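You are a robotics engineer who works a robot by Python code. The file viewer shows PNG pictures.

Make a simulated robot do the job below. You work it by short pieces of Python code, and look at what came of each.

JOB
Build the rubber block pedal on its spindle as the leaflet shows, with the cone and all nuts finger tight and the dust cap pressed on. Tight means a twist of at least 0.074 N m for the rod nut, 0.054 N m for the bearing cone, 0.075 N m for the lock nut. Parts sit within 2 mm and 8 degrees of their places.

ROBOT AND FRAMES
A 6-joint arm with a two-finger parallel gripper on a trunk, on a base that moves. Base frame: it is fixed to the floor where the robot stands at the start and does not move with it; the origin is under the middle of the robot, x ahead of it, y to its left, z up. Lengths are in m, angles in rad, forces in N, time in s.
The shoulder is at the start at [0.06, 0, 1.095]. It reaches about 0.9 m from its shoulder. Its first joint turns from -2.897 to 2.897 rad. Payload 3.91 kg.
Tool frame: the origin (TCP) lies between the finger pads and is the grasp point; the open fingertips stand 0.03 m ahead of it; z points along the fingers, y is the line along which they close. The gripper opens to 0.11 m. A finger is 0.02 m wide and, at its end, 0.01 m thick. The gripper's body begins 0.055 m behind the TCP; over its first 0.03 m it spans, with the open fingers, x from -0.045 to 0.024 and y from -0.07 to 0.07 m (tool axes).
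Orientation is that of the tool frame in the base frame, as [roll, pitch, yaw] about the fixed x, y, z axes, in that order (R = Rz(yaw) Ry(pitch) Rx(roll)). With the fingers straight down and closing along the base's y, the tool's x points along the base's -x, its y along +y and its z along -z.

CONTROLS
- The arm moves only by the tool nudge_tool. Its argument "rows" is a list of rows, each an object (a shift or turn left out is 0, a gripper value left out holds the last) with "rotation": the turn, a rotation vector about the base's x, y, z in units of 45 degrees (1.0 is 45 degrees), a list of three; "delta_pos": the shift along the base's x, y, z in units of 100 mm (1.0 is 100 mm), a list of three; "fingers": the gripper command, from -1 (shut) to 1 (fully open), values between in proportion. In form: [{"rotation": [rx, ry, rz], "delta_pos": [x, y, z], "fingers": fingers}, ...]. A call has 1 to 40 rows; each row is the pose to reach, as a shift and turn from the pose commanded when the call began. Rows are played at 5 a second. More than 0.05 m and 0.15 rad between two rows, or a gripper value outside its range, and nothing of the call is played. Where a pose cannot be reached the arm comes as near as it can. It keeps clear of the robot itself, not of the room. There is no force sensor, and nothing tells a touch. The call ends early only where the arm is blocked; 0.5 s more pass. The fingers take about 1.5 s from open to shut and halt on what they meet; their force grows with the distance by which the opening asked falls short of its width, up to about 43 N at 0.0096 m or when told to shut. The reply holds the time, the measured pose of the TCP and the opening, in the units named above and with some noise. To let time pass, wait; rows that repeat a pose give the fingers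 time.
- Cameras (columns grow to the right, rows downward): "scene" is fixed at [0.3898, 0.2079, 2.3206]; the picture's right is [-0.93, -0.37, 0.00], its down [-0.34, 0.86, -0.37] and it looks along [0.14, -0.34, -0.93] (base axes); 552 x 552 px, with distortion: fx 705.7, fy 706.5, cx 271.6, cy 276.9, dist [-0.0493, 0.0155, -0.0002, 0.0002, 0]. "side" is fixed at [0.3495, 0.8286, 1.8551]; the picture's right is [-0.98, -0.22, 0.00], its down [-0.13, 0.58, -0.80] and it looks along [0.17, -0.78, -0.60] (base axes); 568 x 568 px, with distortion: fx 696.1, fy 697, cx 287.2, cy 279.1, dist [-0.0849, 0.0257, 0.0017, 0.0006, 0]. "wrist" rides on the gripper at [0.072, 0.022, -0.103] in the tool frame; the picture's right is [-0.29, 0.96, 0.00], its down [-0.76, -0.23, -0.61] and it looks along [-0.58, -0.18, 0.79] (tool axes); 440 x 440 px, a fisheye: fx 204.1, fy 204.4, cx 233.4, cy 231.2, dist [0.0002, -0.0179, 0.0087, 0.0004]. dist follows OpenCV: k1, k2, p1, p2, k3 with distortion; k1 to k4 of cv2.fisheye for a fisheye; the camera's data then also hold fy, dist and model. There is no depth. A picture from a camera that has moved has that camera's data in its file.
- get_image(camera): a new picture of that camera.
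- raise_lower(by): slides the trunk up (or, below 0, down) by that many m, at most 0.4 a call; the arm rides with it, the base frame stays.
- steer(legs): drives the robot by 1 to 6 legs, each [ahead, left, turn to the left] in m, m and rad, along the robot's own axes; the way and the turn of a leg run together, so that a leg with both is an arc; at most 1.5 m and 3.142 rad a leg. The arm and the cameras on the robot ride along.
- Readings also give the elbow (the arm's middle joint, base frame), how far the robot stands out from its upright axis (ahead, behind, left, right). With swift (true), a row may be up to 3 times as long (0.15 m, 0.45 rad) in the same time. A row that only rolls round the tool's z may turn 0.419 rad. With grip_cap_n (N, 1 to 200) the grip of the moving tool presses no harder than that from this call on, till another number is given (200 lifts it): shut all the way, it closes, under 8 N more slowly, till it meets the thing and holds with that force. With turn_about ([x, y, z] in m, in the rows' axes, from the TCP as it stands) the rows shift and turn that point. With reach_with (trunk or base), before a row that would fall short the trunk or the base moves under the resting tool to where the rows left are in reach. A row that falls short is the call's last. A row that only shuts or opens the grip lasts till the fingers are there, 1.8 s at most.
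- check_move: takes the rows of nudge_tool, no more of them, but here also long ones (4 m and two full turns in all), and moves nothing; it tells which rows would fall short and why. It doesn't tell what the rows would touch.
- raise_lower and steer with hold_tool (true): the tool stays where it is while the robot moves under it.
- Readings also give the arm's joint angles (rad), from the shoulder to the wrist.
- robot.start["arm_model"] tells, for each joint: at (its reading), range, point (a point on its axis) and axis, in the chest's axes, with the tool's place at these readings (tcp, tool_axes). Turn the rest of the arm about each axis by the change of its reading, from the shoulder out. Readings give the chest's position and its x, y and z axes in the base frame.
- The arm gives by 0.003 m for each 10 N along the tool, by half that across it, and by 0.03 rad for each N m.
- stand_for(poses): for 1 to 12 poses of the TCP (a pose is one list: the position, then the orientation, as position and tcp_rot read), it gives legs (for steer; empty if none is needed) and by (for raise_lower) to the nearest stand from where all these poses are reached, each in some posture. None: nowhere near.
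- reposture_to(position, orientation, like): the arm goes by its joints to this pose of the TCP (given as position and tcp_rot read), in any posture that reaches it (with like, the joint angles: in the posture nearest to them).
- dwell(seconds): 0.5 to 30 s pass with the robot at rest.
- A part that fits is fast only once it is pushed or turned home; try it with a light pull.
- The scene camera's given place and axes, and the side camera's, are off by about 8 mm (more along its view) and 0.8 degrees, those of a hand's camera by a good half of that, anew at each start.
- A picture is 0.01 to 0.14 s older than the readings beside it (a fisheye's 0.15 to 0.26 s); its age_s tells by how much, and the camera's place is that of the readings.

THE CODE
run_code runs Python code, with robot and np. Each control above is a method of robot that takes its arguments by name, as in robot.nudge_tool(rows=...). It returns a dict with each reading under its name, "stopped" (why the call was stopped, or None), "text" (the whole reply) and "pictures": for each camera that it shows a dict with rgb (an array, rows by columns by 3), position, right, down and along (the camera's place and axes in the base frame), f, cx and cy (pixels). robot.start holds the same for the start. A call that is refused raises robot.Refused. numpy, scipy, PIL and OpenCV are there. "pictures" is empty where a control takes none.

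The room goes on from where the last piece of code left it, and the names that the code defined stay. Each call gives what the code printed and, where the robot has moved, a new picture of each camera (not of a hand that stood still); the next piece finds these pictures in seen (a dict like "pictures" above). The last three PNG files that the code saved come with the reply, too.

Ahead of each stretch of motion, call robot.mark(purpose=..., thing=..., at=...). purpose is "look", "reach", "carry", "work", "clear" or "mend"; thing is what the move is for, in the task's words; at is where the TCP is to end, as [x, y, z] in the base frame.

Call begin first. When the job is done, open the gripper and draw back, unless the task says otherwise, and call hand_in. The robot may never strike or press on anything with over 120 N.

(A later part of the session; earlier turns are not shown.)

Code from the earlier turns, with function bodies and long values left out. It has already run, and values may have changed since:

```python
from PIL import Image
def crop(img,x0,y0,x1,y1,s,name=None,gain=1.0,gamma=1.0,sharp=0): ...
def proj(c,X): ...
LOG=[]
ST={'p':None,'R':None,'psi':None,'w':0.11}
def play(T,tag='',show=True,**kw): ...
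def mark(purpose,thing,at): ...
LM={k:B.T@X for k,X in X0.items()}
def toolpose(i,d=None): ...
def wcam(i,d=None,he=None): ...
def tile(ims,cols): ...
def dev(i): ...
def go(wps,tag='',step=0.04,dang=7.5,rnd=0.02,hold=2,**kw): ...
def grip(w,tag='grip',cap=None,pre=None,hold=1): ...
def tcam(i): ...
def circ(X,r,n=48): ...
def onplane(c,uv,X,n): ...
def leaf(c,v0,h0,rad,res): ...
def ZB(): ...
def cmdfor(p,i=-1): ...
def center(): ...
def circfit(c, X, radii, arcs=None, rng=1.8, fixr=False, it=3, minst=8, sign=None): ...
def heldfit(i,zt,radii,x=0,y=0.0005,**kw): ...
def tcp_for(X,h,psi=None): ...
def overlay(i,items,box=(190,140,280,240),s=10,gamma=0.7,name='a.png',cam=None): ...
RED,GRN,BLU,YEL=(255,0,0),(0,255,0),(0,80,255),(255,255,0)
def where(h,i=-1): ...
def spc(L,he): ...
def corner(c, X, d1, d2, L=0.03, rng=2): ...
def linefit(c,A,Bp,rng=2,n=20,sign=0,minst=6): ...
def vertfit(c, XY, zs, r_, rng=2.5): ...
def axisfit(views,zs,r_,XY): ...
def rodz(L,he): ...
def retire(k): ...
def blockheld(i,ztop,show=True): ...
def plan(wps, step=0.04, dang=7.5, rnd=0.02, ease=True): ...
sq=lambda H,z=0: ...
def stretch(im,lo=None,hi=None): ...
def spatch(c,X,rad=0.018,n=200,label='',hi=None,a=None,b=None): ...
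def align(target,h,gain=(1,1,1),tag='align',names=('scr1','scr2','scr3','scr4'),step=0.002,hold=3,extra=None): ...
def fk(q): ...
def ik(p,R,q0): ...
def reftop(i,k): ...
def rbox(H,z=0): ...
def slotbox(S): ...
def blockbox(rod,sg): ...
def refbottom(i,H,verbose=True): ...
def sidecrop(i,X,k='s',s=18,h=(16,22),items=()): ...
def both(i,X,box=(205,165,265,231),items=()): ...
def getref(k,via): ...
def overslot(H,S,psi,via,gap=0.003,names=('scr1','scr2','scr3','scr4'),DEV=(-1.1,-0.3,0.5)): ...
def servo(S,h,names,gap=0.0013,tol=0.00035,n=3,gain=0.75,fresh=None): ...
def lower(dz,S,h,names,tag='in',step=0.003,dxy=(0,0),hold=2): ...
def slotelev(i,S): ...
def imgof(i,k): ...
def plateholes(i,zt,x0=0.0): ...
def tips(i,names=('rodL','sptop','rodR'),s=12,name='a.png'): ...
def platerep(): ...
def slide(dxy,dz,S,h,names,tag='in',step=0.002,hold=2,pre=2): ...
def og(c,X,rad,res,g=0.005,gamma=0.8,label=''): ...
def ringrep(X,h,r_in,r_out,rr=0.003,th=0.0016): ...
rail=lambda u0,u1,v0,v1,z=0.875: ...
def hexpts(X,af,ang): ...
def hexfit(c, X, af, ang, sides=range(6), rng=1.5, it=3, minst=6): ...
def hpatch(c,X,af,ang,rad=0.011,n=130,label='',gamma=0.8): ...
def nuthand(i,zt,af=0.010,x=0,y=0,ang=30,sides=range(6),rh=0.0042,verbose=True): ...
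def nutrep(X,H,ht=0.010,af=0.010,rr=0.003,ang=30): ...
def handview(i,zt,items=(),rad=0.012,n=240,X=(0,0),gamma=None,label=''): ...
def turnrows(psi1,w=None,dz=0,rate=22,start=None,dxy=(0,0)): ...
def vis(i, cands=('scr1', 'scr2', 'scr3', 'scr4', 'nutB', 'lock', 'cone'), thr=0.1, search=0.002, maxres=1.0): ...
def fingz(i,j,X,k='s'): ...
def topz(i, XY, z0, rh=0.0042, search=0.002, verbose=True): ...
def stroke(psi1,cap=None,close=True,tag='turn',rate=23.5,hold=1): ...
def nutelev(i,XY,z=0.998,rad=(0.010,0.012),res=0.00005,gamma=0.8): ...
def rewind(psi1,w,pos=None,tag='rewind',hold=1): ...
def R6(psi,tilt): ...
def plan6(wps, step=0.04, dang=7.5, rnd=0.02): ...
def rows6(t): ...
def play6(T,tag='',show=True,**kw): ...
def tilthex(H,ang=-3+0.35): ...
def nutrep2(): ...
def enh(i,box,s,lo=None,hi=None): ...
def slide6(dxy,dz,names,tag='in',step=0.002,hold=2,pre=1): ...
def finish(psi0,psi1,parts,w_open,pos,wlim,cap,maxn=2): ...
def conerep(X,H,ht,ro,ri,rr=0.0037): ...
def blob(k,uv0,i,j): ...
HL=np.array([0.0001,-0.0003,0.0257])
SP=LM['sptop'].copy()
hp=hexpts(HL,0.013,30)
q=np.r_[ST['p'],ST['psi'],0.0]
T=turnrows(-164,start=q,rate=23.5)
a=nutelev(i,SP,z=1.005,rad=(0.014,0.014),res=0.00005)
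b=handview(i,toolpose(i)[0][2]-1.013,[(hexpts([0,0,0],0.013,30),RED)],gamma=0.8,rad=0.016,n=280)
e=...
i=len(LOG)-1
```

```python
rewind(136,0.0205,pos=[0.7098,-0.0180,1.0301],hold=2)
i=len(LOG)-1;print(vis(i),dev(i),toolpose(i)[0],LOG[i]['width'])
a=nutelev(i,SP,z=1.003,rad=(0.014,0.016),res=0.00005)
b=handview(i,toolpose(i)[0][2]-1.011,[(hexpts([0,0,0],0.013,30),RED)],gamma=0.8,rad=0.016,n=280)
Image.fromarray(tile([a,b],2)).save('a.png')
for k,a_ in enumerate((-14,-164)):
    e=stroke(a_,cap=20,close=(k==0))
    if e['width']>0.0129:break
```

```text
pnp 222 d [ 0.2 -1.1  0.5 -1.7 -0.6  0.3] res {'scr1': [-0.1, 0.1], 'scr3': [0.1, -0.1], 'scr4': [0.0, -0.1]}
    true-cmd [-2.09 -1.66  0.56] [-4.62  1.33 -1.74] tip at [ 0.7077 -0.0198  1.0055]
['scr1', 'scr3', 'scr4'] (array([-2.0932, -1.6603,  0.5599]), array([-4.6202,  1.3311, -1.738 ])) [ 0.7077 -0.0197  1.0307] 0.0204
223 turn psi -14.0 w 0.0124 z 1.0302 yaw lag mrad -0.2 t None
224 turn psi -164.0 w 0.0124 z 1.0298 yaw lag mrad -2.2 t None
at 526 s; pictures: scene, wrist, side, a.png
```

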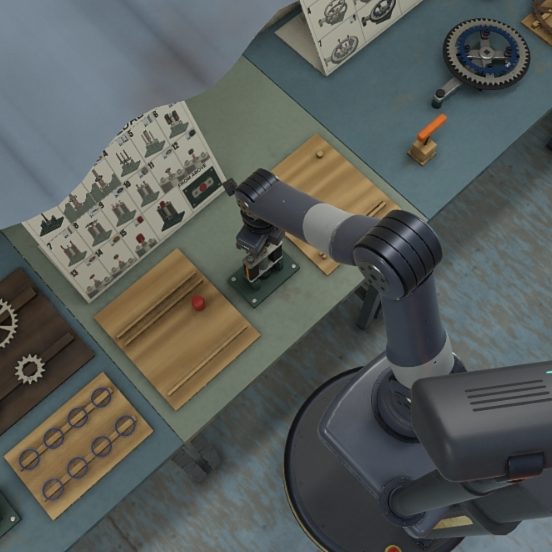

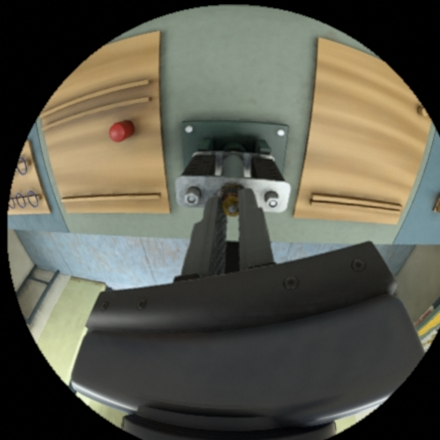

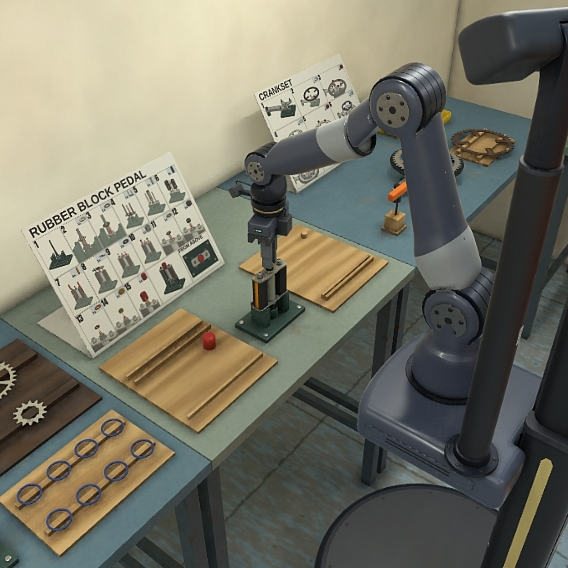

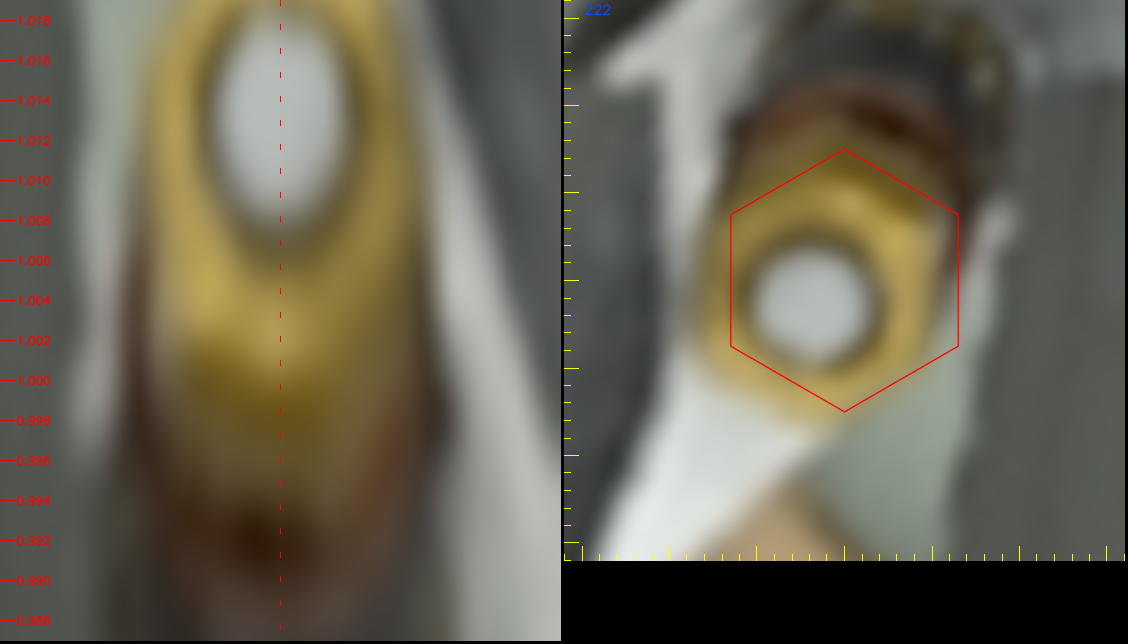

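```python
rewind(136,0.0205,pos=[0.7099,-0.0177,1.0296],hold=2)
i=len(LOG)-1;print(vis(i),dev(i),toolpose(i)[0],LOG[i]['width'])
a=nutelev(i,SP,z=1.003,rad=(0.014,0.016),res=0.00005)
b=handview(i,toolpose(i)[0][2]-1.010,[(hexpts([0,0,0],0.013,30),RED)],gamma=0.8,rad=0.016,n=280)
Image.fromarray(tile([a,b],2)).save('a.png')
for k,a_ in enumerate((36,-64,-164)):
    e=stroke(a_,cap=20,close=(k==0))
    if e['width']>0.0129:break
```

```text
pnp 225 d [ 0.5  0.2 -0.   0.3 -1.   1.2] res {'scr1': [0.1, -0.0], 'scr3': [0.0, 0.1], 'scr4': [-0.2, -0.0]}
    true-cmd [-1.31 -1.34  0.22] [0.8  3.82 0.52] tip at [ 0.7085 -0.019   1.0046]
['scr1', 'scr3', 'scr4'] (array([-1.3122, -1.3372,  0.223 ]), array([0.7953, 3.8215, 0.5214])) [ 0.7086 -0.019   1.0298] 0.0205
226 turn psi 36.0 w 0.0122 z 1.0303 yaw lag mrad -4.7 t None
227 turn psi -64.0 w 0.0122 z 1.03 yaw lag mrad 1.5 t None
228 turn psi -164.0 w 0.0137 z 1.0302 yaw lag mrad 3.8 t None
at 536 s; pictures: scene, wrist, side, a.png
```

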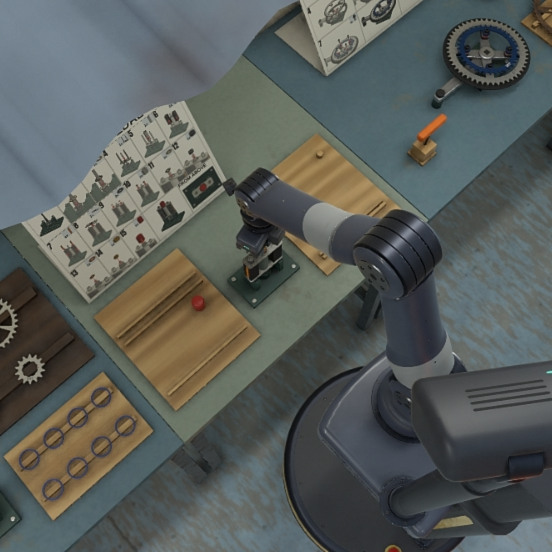

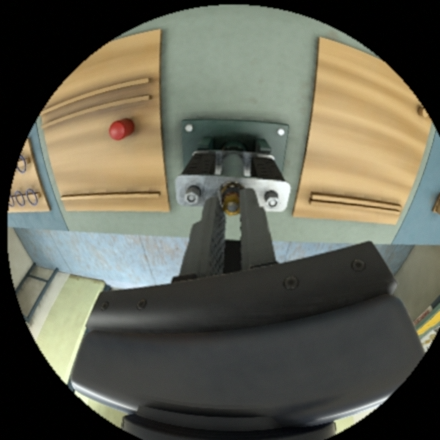

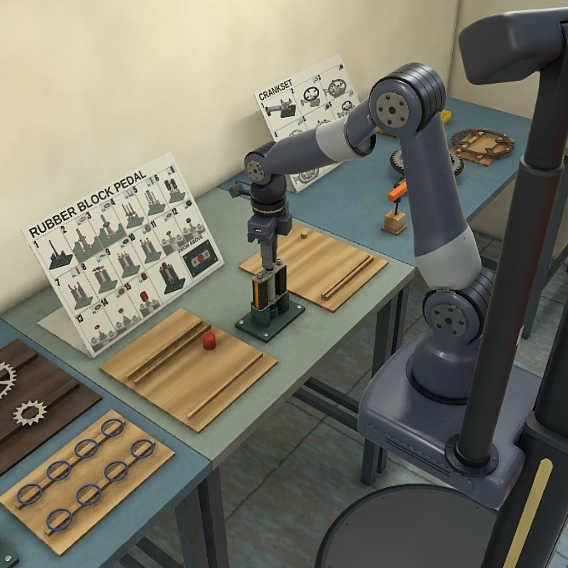

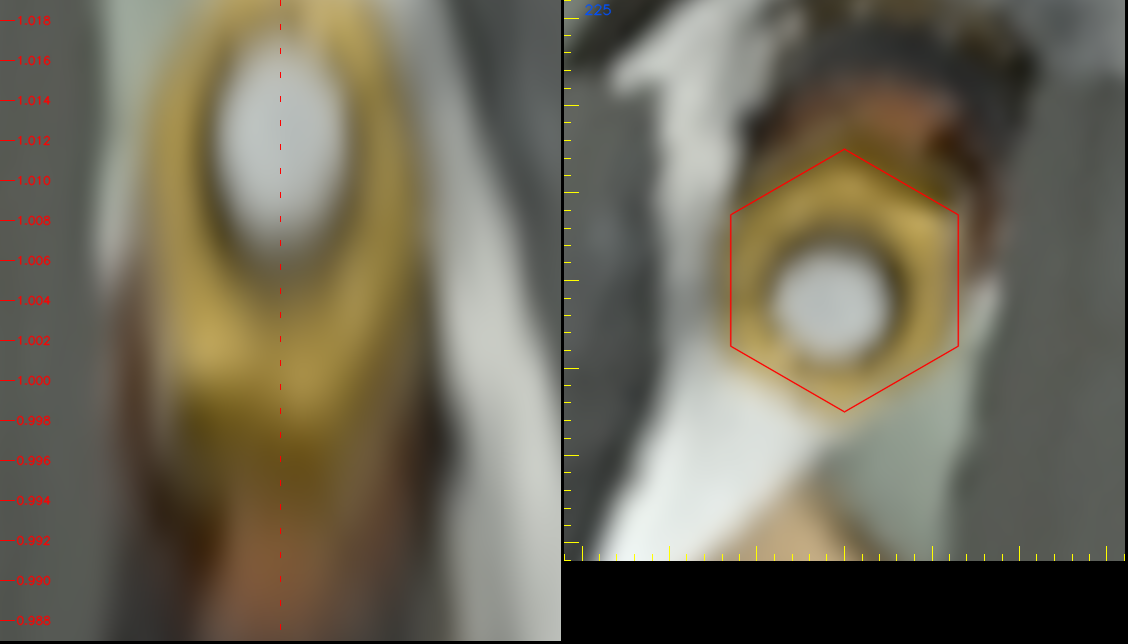

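```python
mark('clear','lock nut',ST['p'])
e=grip(0.038,'lock release',hold=1)
i=len(LOG)-1;print(vis(i),dev(i),toolpose(i)[0],LOG[i]['width'])
a=nutelev(i,SP,z=1.000,rad=(0.016,0.02),res=0.00006)
b=handview(i,toolpose(i)[0][2]-1.009,[(hexpts([0,0,0],0.013,30),RED)],gamma=0.8,rad=0.02,n=330)
Image.fromarray(tile([a,b,sidecrop(i,SP-[0,0,0.008],s=15)],3)).save('a.png')
C=LM['cap'].copy();ims=[]
for j in (210,212,213,218,221,i):
    c=wcam(j);cc=proj(c,C-[0,0,0.012])[0].round().astype(int)
    ims.append(overlay(j,[('w',circ(C,0.013),GRN),('w',circ(np.r_[C[:2],0.8627],0.013),BLU)],box=(cc[0]-26,cc[1]-26,cc[0]+26,cc[1]+26),s=10,name=None))
Image.fromarray(tile(ims,3)).save('b.png')
```

```text
229 lock release t 536.8 cmd [ 0.7099 -0.0177  1.0296] -164.0 read-cmd mm [-1.67 -0.8   0.9 ] mrad [ 3.6  4.1 -5.2] w 0.0379 j [-0.035, 0.492, 0.0, 1.6, 0.002, 1.051, 2.896] chest z 1.0939
    cam in cmd tool [  69.14   23.92 -102.9 ]  in read tool [  70.78   22.77 -102.32] rot [  450.4   612.2 -1795.7] [  451.9   604.4 -1792.9]
pnp 229 d [ 0.6  0.1  0.2  0.2 -1.5 -0.2] res {'scr1': [-0.1, -0.0], 'scr4': [0.1, -0.0]}
    true-cmd [-1.47 -1.65  1.07] [ 2.1   3.37 -5.88] tip at [ 0.7084 -0.0193  1.0055]
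['scr1', 'scr4'] (array([-1.465 , -1.6482,  1.066 ]), array([ 2.0974,  3.3695, -5.879 ])) [ 0.7084 -0.0193  1.0307] 0.0379
at 537 s; pictures: scene, wrist, side, a.png, b.png
```

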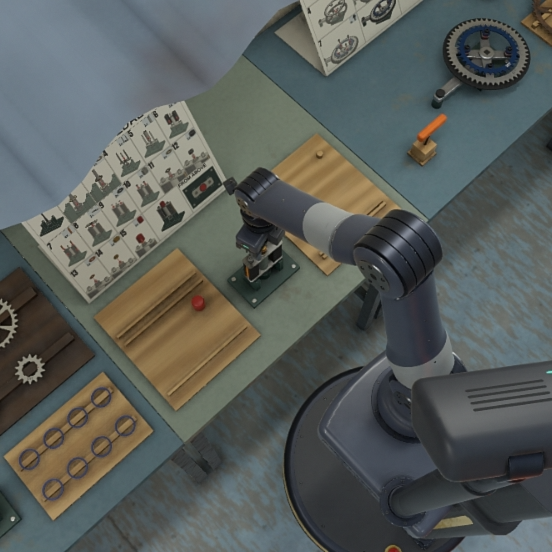

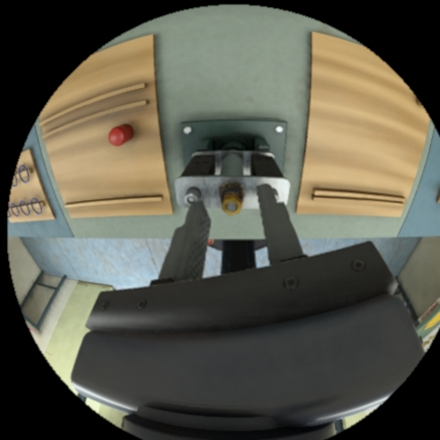

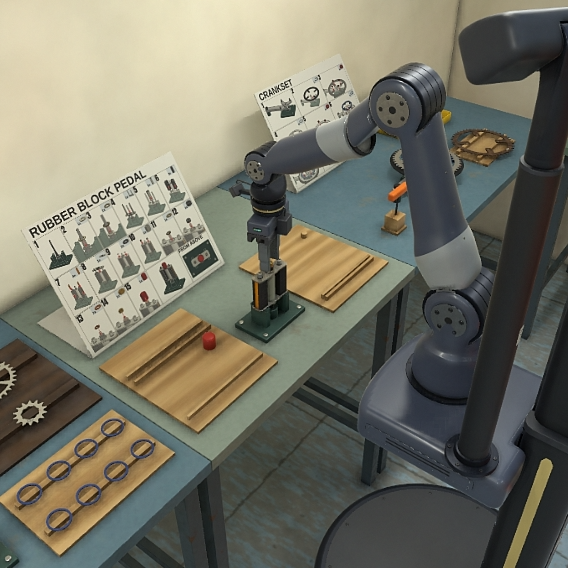

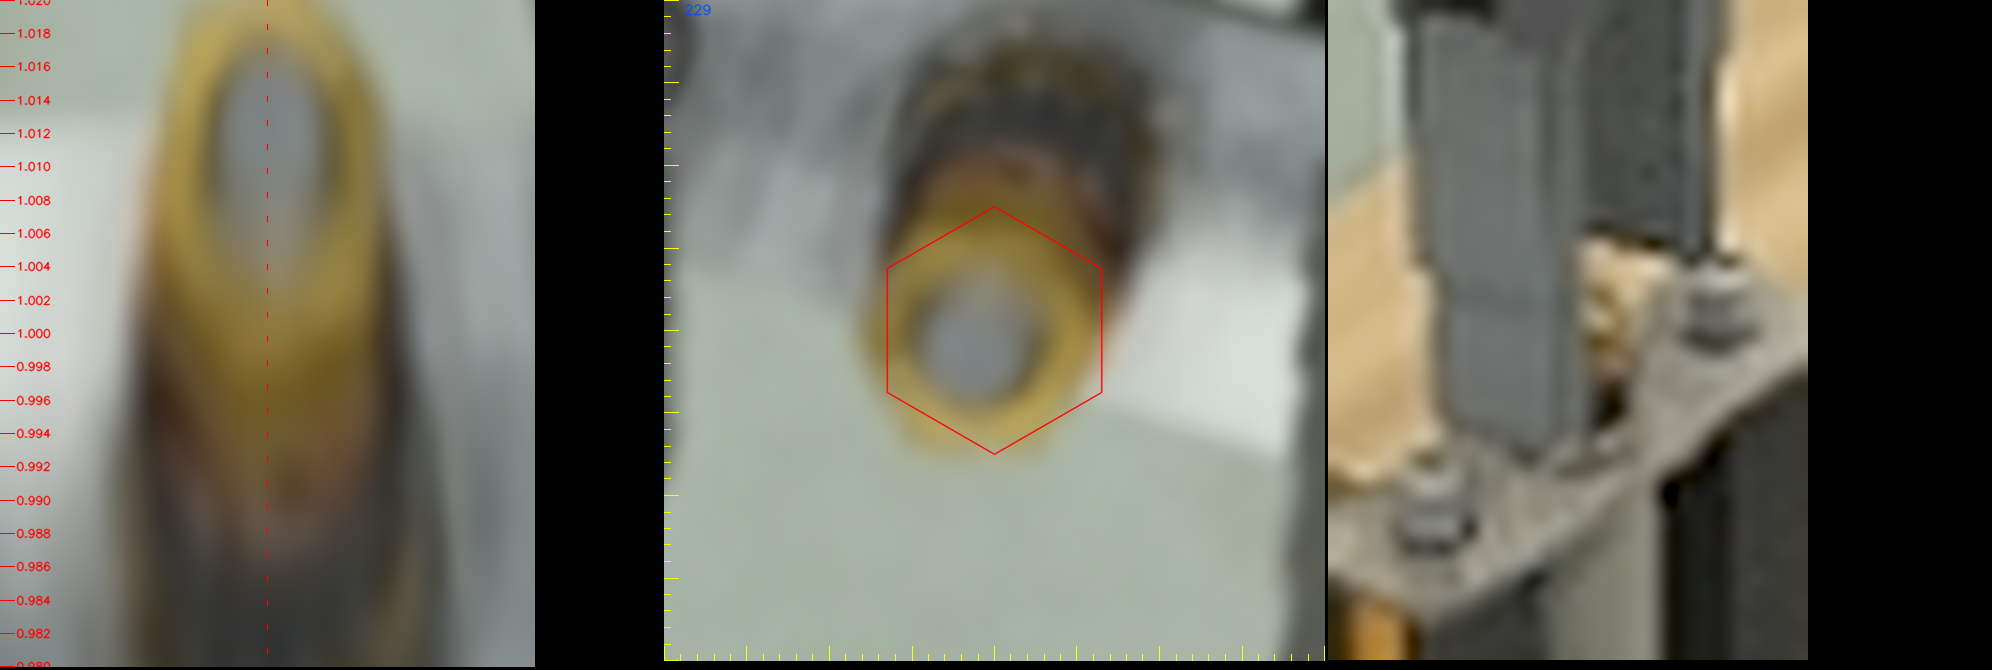

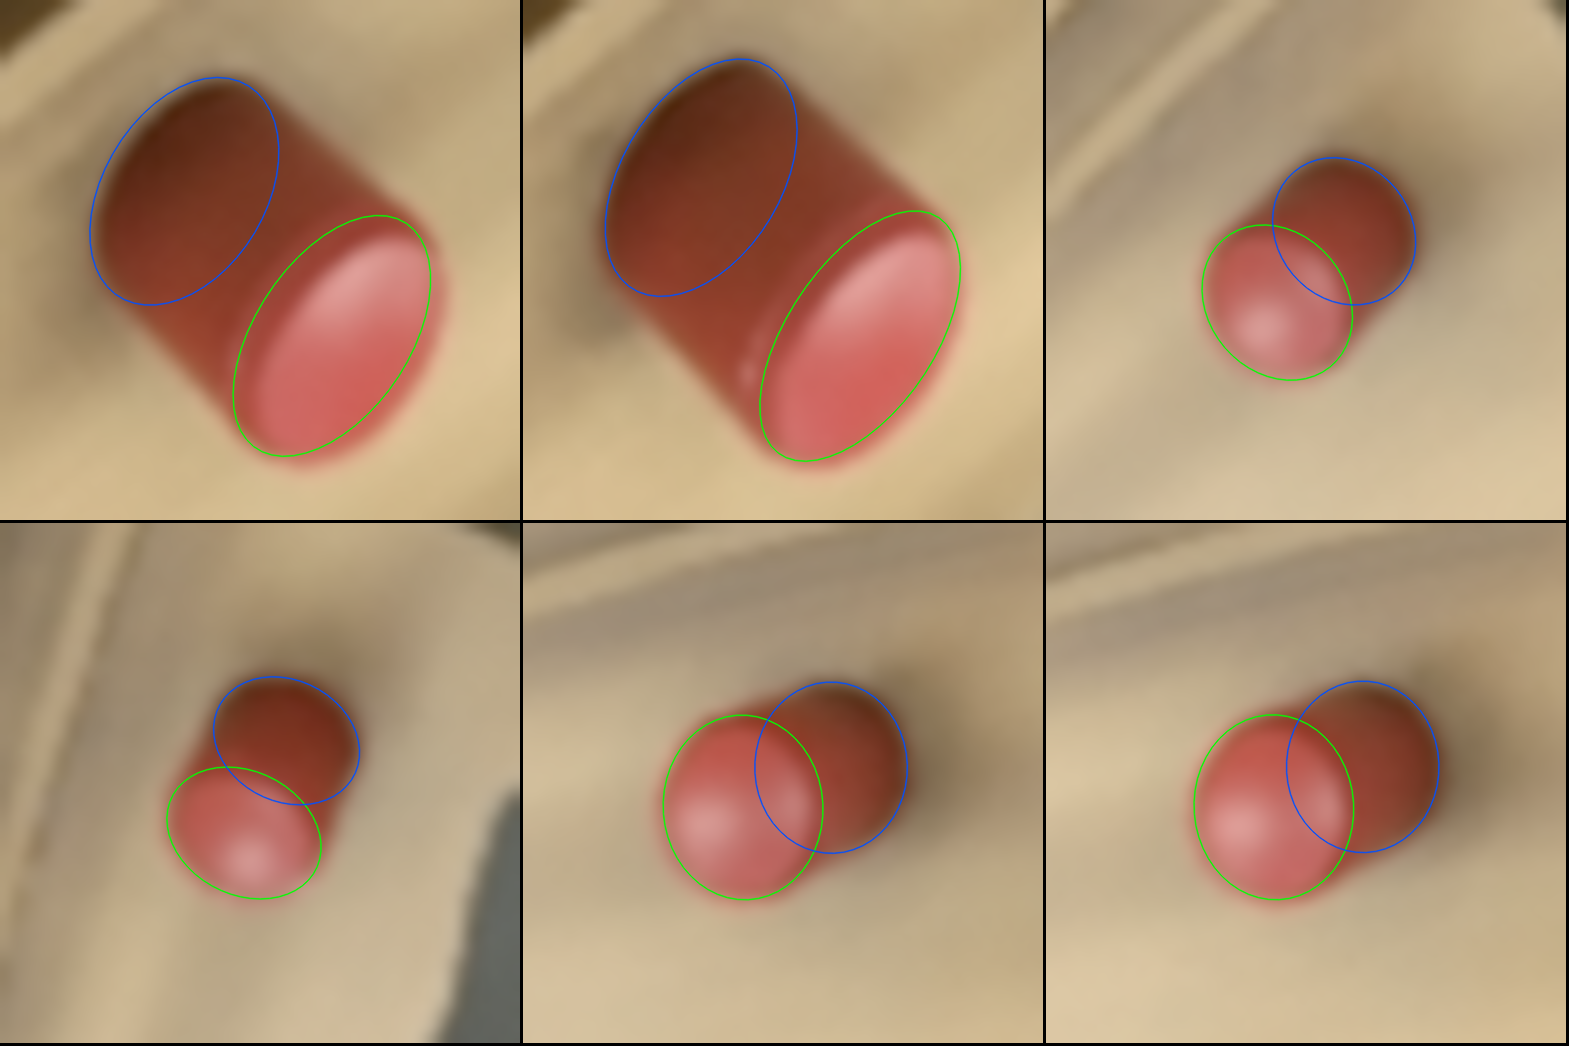

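```python
hov=np.array([C[0]+0.001,C[1]+0.0006,0.922])
wps=[(ST['p']+[0,0,0.042],None,None,0.02),(hov+[-0.004,-0.012,0.085],-95,0.038,0.04),(hov,-90,0.038,0.025)]
T=plan(wps,rnd=0.025);print(np.round(T,4))
```

```text
[[   0.7099   -0.0177    1.0351 -164.        0.038 ]
 [   0.7099   -0.0177    1.0511 -164.        0.038 ]
 [   0.7113   -0.0125    1.0655 -161.4701    0.038 ]
 [   0.7144   -0.0012    1.064  -155.9343    0.038 ]
 [   0.7184    0.0132    1.0574 -148.8701    0.038 ]
 [   0.7224    0.0278    1.0507 -141.7146    0.038 ]
 [   0.7264    0.0424    1.044  -134.559     0.038 ]
 [   0.7304    0.057     1.0373 -127.4035    0.038 ]
 [   0.7345    0.0716    1.0306 -120.248     0.038 ]
 [   0.7385    0.0863    1.0239 -113.0925    0.038 ]
 [   0.7425    0.1009    1.0172 -105.9369    0.038 ]
 [   0.7463    0.1147    1.0078  -99.1878    0.038 ]
 [   0.7492    0.1249    0.9905  -94.3474    0.038 ]
 [   0.7505    0.1288    0.967   -92.648     0.038 ]
 [   0.7516    0.1322    0.9436  -91.2712    0.038 ]
 [   0.7524    0.1344    0.9274  -90.3184    0.038 ]
 [   0.7526    0.1352    0.922   -90.        0.038 ]]
at 537 s; pictures: none, as the robot has not moved
```

```python
mark('reach','dust cap',[hov[0],hov[1],0.897])
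e=go(wps,'cap hover',rnd=0.025)
i=len(LOG)-1
p,R=toolpose(i);print(p,dev(i))
c=wcam(i)
X,r_,er,uv=circfit(c,np.r_[C[:2],0.8627],[0.013],arcs=[[(-75,75)]],fixr=True);print('bottom',X,r_,er,R.T@(X-p)*1e3)
X2,r2,er2,uv2=circfit(c,np.r_[C[:2],0.8895],[0.013],arcs=[[(105,255)]],fixr=True);print('top',X2,r2,er2,R.T@(X2-p)*1e3)
overlay(i,[('w',circ(X,0.013),BLU),('w',circ(X2,0.013),GRN),('p',uv,RED),('p',uv2,RED)],box=(195,150,275,240),s=10)
```

```text
230 cap hover t 540.7 cmd [0.7526 0.1352 0.922 ] -90.0 read-cmd mm [-0.85 -0.13 -0.1 ] mrad [ 1.   4.6 -2.7] w 0.0379 j [-0.349, 0.834, 0.0, 1.412, 0.005, 0.895, 1.909] chest z 1.0939
    cam in cmd tool [  70.6    21.07 -102.1 ]  in read tool [  70.89   21.25 -102.23] rot [  445.3   606.7 -1788.6] [  449.9   602.5 -1787.6]
[0.7519 0.1345 0.9218] (array([-0.7601, -0.6585, -0.2431]), array([ 0.9857,  3.9301, -0.5887]))
bottom [0.7516 0.1347 0.8627] [0.013] 0.2429506599131541 [ 0.1381 -0.028  59.0576]
top [0.7509 0.1338 0.8895] [0.013] 0.10589911576133239 [-0.7418 -0.8498 32.2598]
at 541 s; pictures: scene, wrist, side, a.png
```

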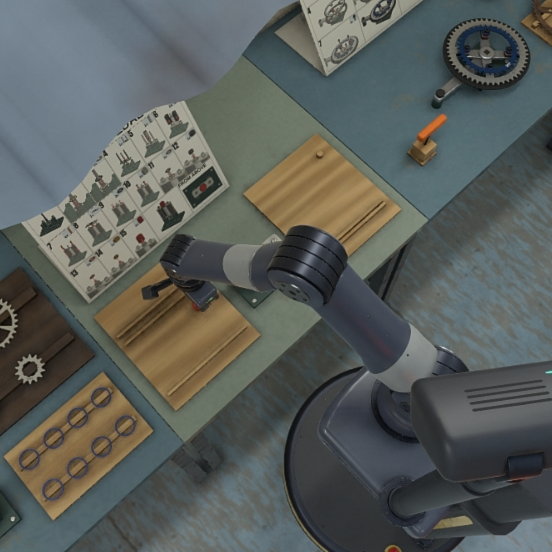

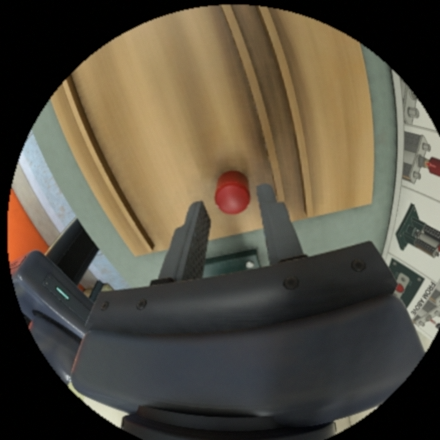

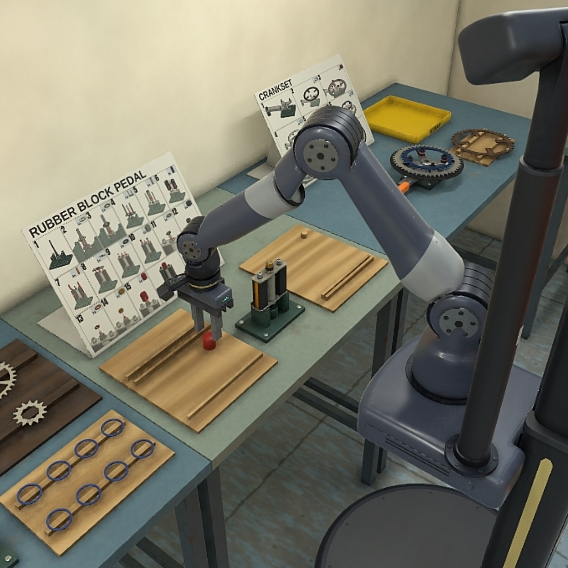

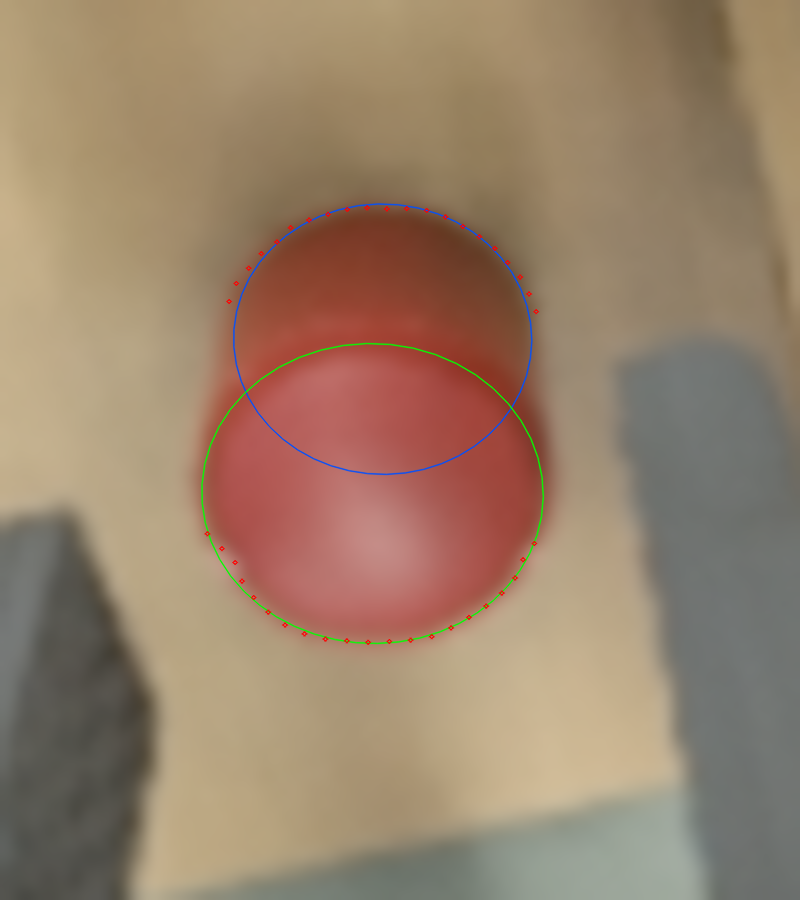

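```python
mark('reach','dust cap',[0.7526,0.1353,0.8957])
T=plan([([0.7526,0.1353,0.8957],None,None)],step=0.009)
T=np.vstack([T,T[-1:]]);g=T[-1].copy();g[4]=0
e=play(np.vstack([T,g,g]),'cap grip',grip_cap_n=25)
i=len(LOG)-1
p,R=toolpose(i);print(p,dev(i))
c=wcam(i)
X,r_,er,uv=circfit(c,np.r_[C[:2],0.8627],[0.0133],arcs=[[(-55,55)]],fixr=True);print('bottom',X,r_,er,R.T@(X-p)*1e3)
X2,r2,er2,uv2=circfit(c,np.r_[C[:2],0.8895],[0.013],arcs=[[(135,225)]],fixr=True);print('top',X2,r2,er2,R.T@(X2-p)*1e3)
overlay(i,[('w',circ(X,0.0133),BLU),('w',circ(X2,0.013),GRN),('p',uv,RED),('p',uv2,RED)],box=(195,160,275,250),s=10)
```

```text
231 cap grip t 542.8 cmd [0.7526 0.1353 0.8957] -90.0 read-cmd mm [-0.52 -1.08 -0.4 ] mrad [-1.   5.6 -2.8] w 0.0267 j [-0.347, 0.888, 0.0, 1.414, 0.003, 0.845, 1.911] chest z 1.0939
    cam in cmd tool [  70.72   21.33 -101.6 ]  in read tool [  71.76   21.08 -102.19] rot [  447.1   612.1 -1790.6] [  450.6   605.7 -1790.2]
[0.752  0.1341 0.8952] (array([-0.6018, -1.2144, -0.518 ]), array([-2.0679,  5.3135, -2.274 ]))
bottom [0.7516 0.1347 0.8627] [0.0133] 0.04951362557087912 [ 0.7187 -0.2034 32.4821]
top [0.7511 0.134  0.8895] [0.013] 0.06170386812556598 [-0.0667 -0.8327  5.6866]
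at 543 s; pictures: scene, wrist, side, a.png
```

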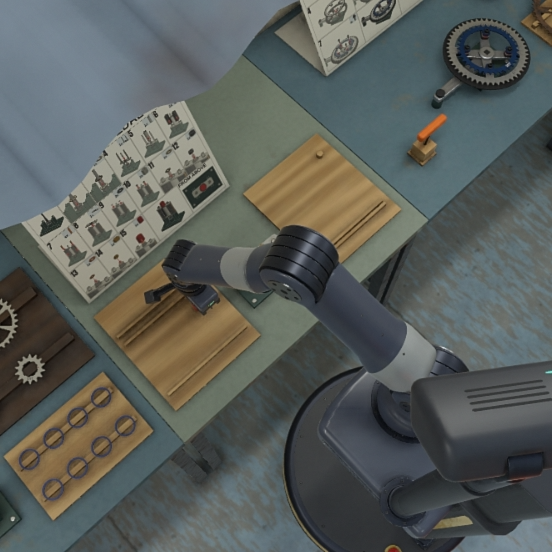

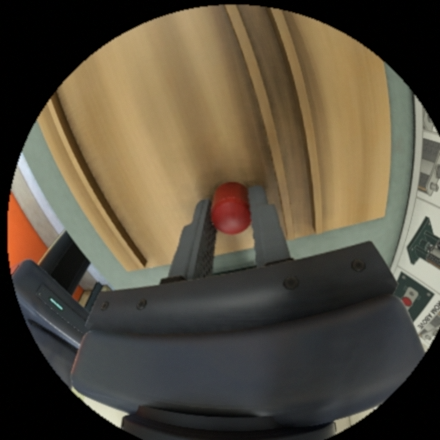

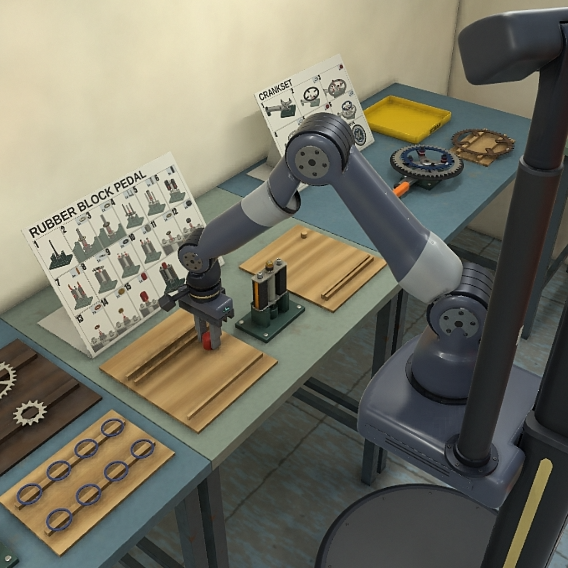

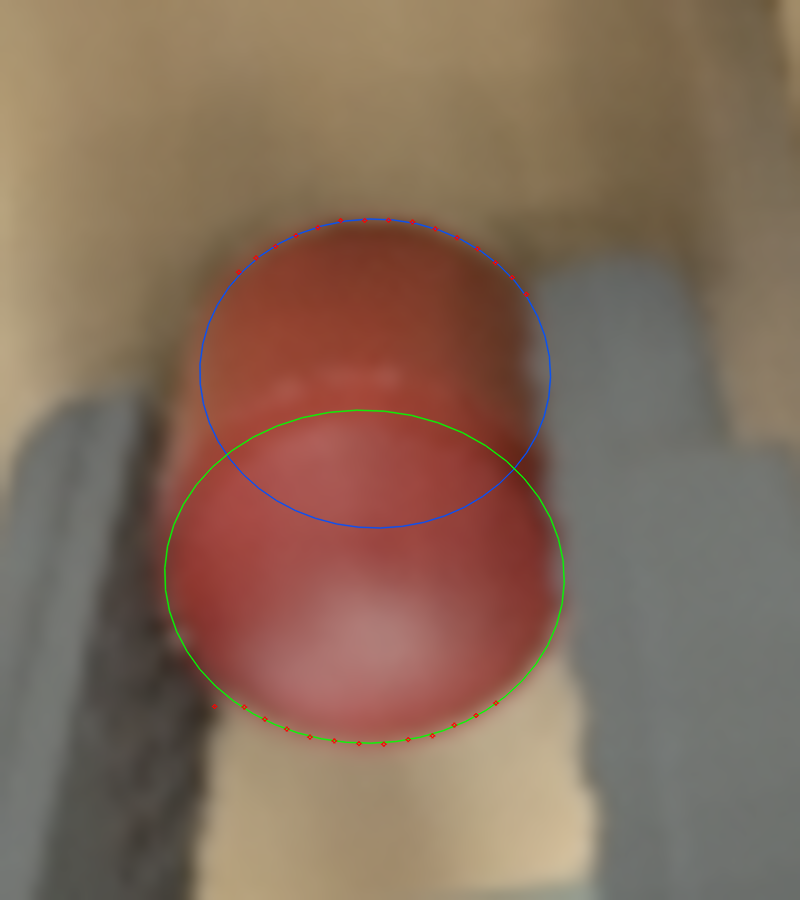

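```python
HC=np.array([0.0004,-0.0004,0.0325]);ICAP=i
tgt=np.array([0.7102,-0.0182,1.0385])
mark('carry','dust cap',[0.7102,-0.0182,1.022])
wps=[(ST['p']+[0,0,0.07],None,None,0.03),(tgt+[0.014,0.05,0.038],None,None,0.04),(tgt+[0,0,0.032],None,None,0.025),(tgt,None,None,0.008)]
T=plan(wps,rnd=0.025);print(np.round(T,4))
```

```text
[[  0.7526   0.1353   0.9014 -90.       0.    ]
 [  0.7526   0.1353   0.9185 -90.       0.    ]
 [  0.7525   0.1351   0.9459 -90.       0.    ]
 [  0.75     0.126    0.974  -90.       0.    ]
 [  0.7434   0.1016   1.0018 -90.       0.    ]
 [  0.7362   0.0754   1.0298 -90.       0.    ]
 [  0.7292   0.0499   1.0571 -90.       0.    ]
 [  0.7229   0.0272   1.0726 -90.       0.    ]
 [  0.7164   0.0039   1.0732 -90.       0.    ]
 [  0.7119  -0.0123   1.0695 -90.       0.    ]
 [  0.7105  -0.0172   1.0629 -90.       0.    ]
 [  0.7102  -0.0182   1.0552 -90.       0.    ]
 [  0.7102  -0.0182   1.0474 -90.       0.    ]
 [  0.7102  -0.0182   1.0408 -90.       0.    ]
 [  0.7102  -0.0182   1.0385 -90.       0.    ]]
at 543 s; pictures: none, as the robot has not moved
```

```python
e=go(wps,'cap over',rnd=0.025)
i=len(LOG)-1;print(vis(i),dev(i),toolpose(i)[0])
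CUP=np.r_[SP[:2],0.9925]
print('err',(CUP-where(HC))*1e3)
def caprep(i):
    both(i,CUP+[0,0,0.008],box=(200,160,265,240),items=[('w',circ(CUP,0.011),GRN),('w',circ(CUP-[0,0,0.0028],0.011),GRN),('t',circ(HC,0.0136),BLU),('t',circ(HC+[-0.0004,-0.0004,-0.0268],0.013),RED)])
caprep(i)
```

```text
232 cap over t 546.3 cmd [ 0.7102 -0.0182  1.0385] -90.0 read-cmd mm [-2.84  0.61  0.8 ] mrad [-1.   5.6 -2.8] w 0.0267 j [-0.035, 0.476, 0.0, 1.593, 0.002, 1.077, 1.6] chest z 1.0939
    cam in cmd tool [  70.79   19.56 -103.5 ]  in read tool [  70.13   21.63 -102.89] rot [  446.7   612.2 -1788.9] [  450.2   605.7 -1788.5]
pnp 232 d [-0.2 -0.2  0.1 -0.6  0.6 -0.6] res {'scr1': [0.0, -0.0], 'scr2': [0.0, 0.0], 'scr4': [-0.1, 0.0]}
    true-cmd [-2.87 -0.55  1.13] [-2.57  6.31 -2.1 ] tip at [ 0.7072 -0.0188  1.0144]
['scr1', 'scr2', 'scr4'] (array([-2.8706, -0.5547,  1.1255]), array([-2.5673,  6.3099, -2.0991])) [ 0.7073 -0.0188  1.0396]
err [  1.873   -0.2735 -14.6278]
at 546 s; pictures: scene, wrist, side, a.png
```

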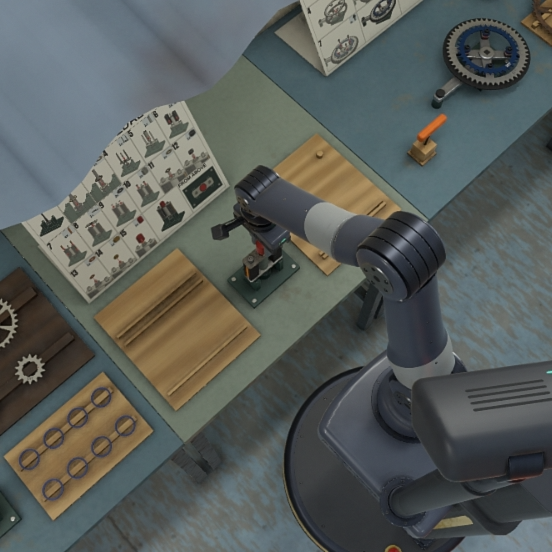

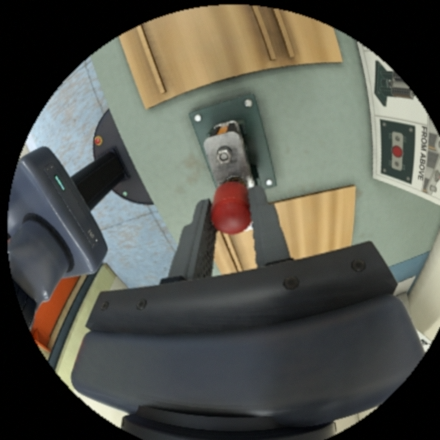

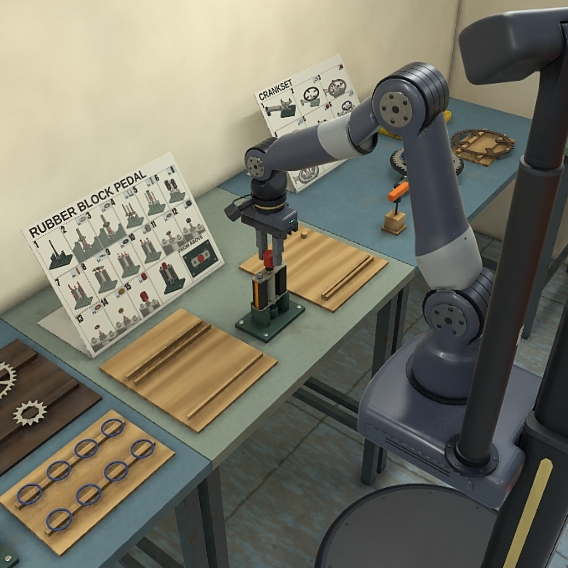

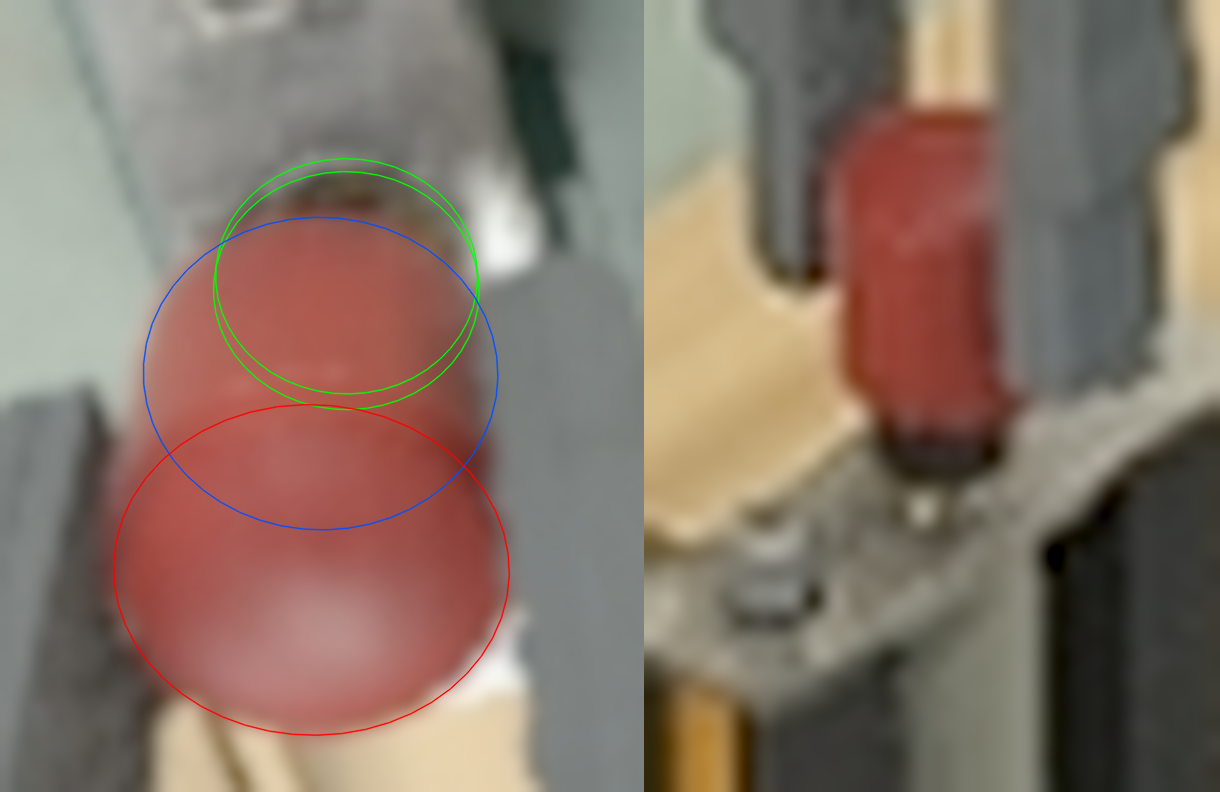

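```python
def redness(c):
    a=c['rgb'].astype(np.float32);r=(a[...,0]-0.5*(a[...,1]+a[...,2]))/(a.sum(2)+30)*600+30
    d=dict(c);d['rgb']=np.repeat(r[...,None],3,2);return d
def capfit(i):
    tc=redness(tcam(i))
    Xb,_,eb,uvb=circfit(tc,[0.0004,0.0004,-0.0325],[0.0136],arcs=[[(-60,45)]],fixr=True,minst=3,sign=[-1])
    Xt,_,et,uvt=circfit(tc,[0.0,0.0008,-0.0057],[0.013],arcs=[[(135,225)]],fixr=True,minst=3,sign=[-1])
    print(i,'bottom',np.round(Xb*[1,-1,-1]*1e3,2),round(eb,2),len(uvb),'top',np.round(Xt*[1,-1,-1]*1e3,2),round(et,2),len(uvt));return Xb*[1,-1,-1],Xt*[1,-1,-1],np.vstack([uvb,uvt])
ims=[]
for j in (231,232):
    try:
        a,b,uv=capfit(j)
    except Exception as ex:
        print(ex);uv=np.zeros((1,2))
    ims.append(overlay(j,[('p',uv,GRN)],box=(200,170,265,240),s=10,gamma=1.0,name=None))
    ims.append(crop(np.clip(redness(LOG[j]['w'])['rgb'],0,255),200,170,265,240,10,gamma=1.0))
Image.fromarray(tile(ims,2)).save('a.png')
```

```text
231 bottom [ 0.12 -0.64 32.5 ] 0.05 15 top [ 0.31 -0.84  5.7 ] 0.1 13
232 bottom [ 0.29 -0.4  32.5 ] 0.73 15 top [ 0.45 -1.13  5.7 ] 0.11 13
at 546 s; pictures: a.png
```

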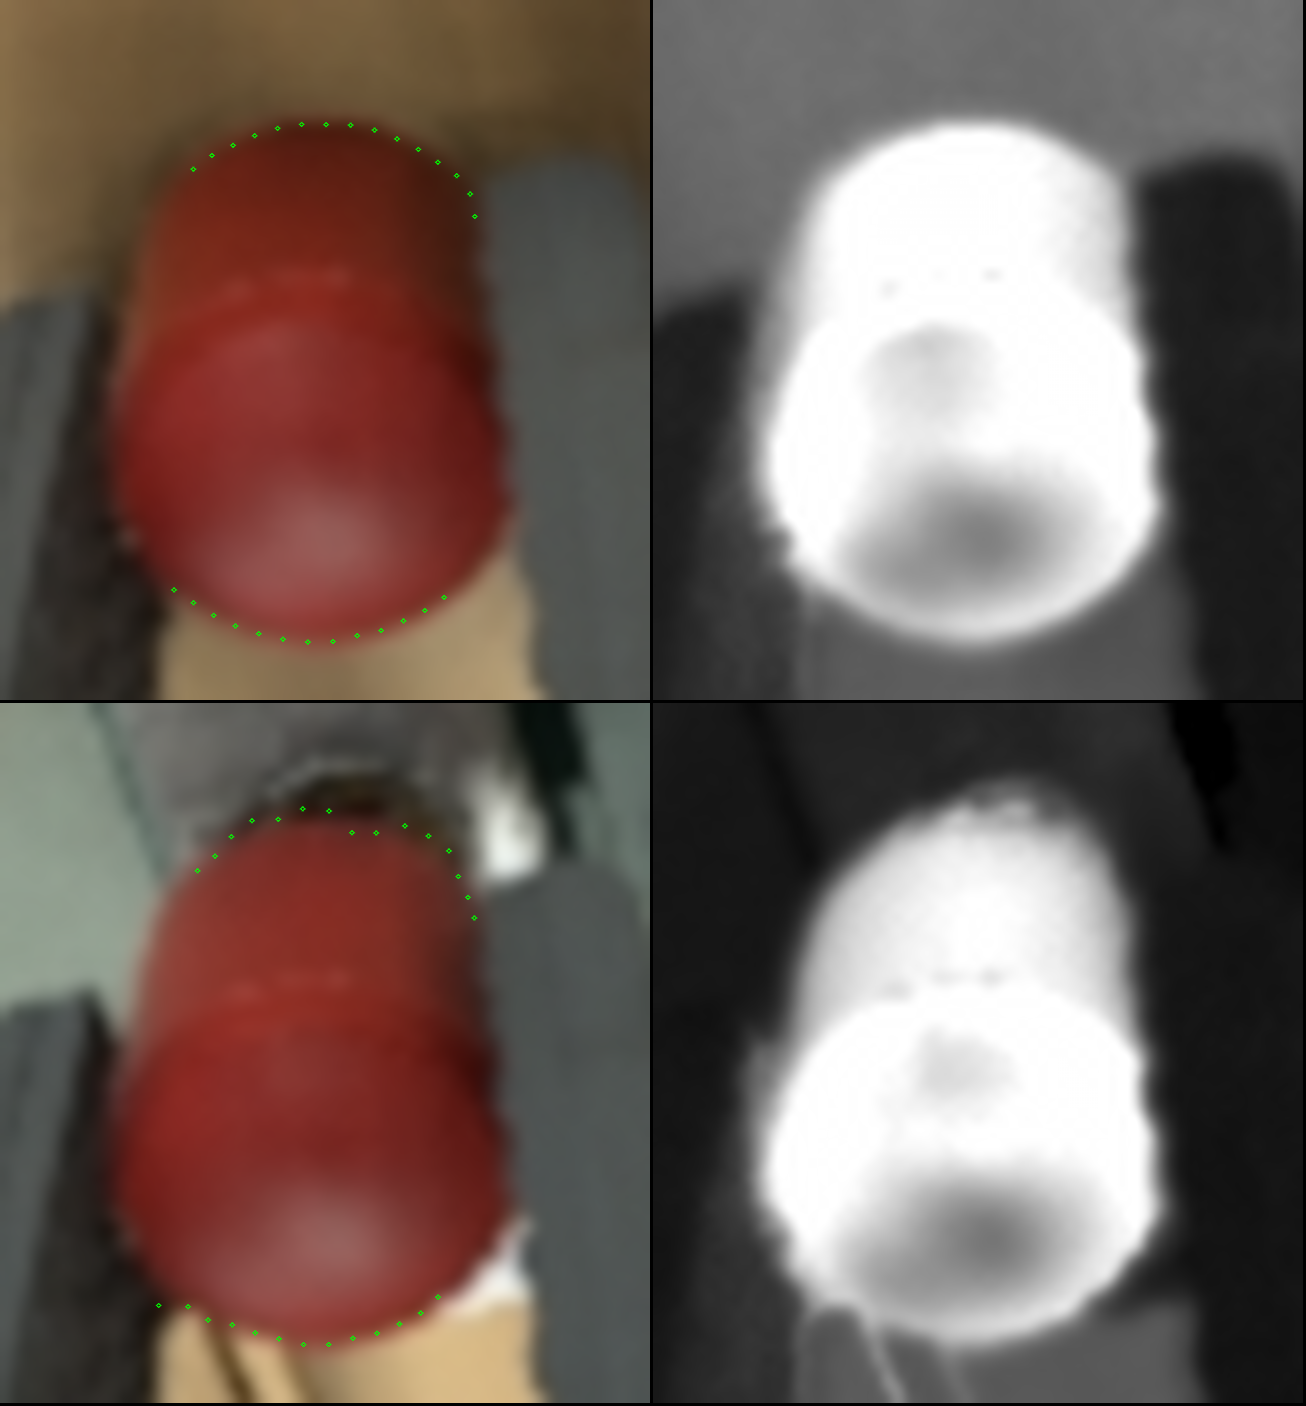

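```python
HC=np.array([0.0003,-0.0005,0.0325]);NM=['scr1','scr2','scr4']
got=slide([0.0011,-0.0002],0.012,CUP,HC,NM,pre=1,step=0.004)
i=len(LOG)-1;print(dev(i),toolpose(i)[0],LOG[i]['width']);capfit(i);caprep(i)
```

```text
pnp 233 d [ 0.6  0.1 -0.   0.2 -1.3  0.8] res {'scr1': [-0.1, 0.2], 'scr2': [-0.1, -0.2], 'scr4': [0.2, -0.1]}
    true-cmd [-2.18 -1.92 -0.55] [-0.65  4.39 -1.47] tip at [ 0.709  -0.0203  1.0007]
  lowered 13.68 of 12.0 err [ 0.12  1.33 -0.95]
(array([-2.1814, -1.9195, -0.5523]), array([-0.6546,  4.3917, -1.4732])) [ 0.7091 -0.0203  1.0259] 0.0267
233 bottom [ 0.37 -0.8  32.5 ] 0.14 13 top [ 0.73 -1.35  5.7 ] 0.36 13
at 548 s; pictures: scene, wrist, side, a.png
```

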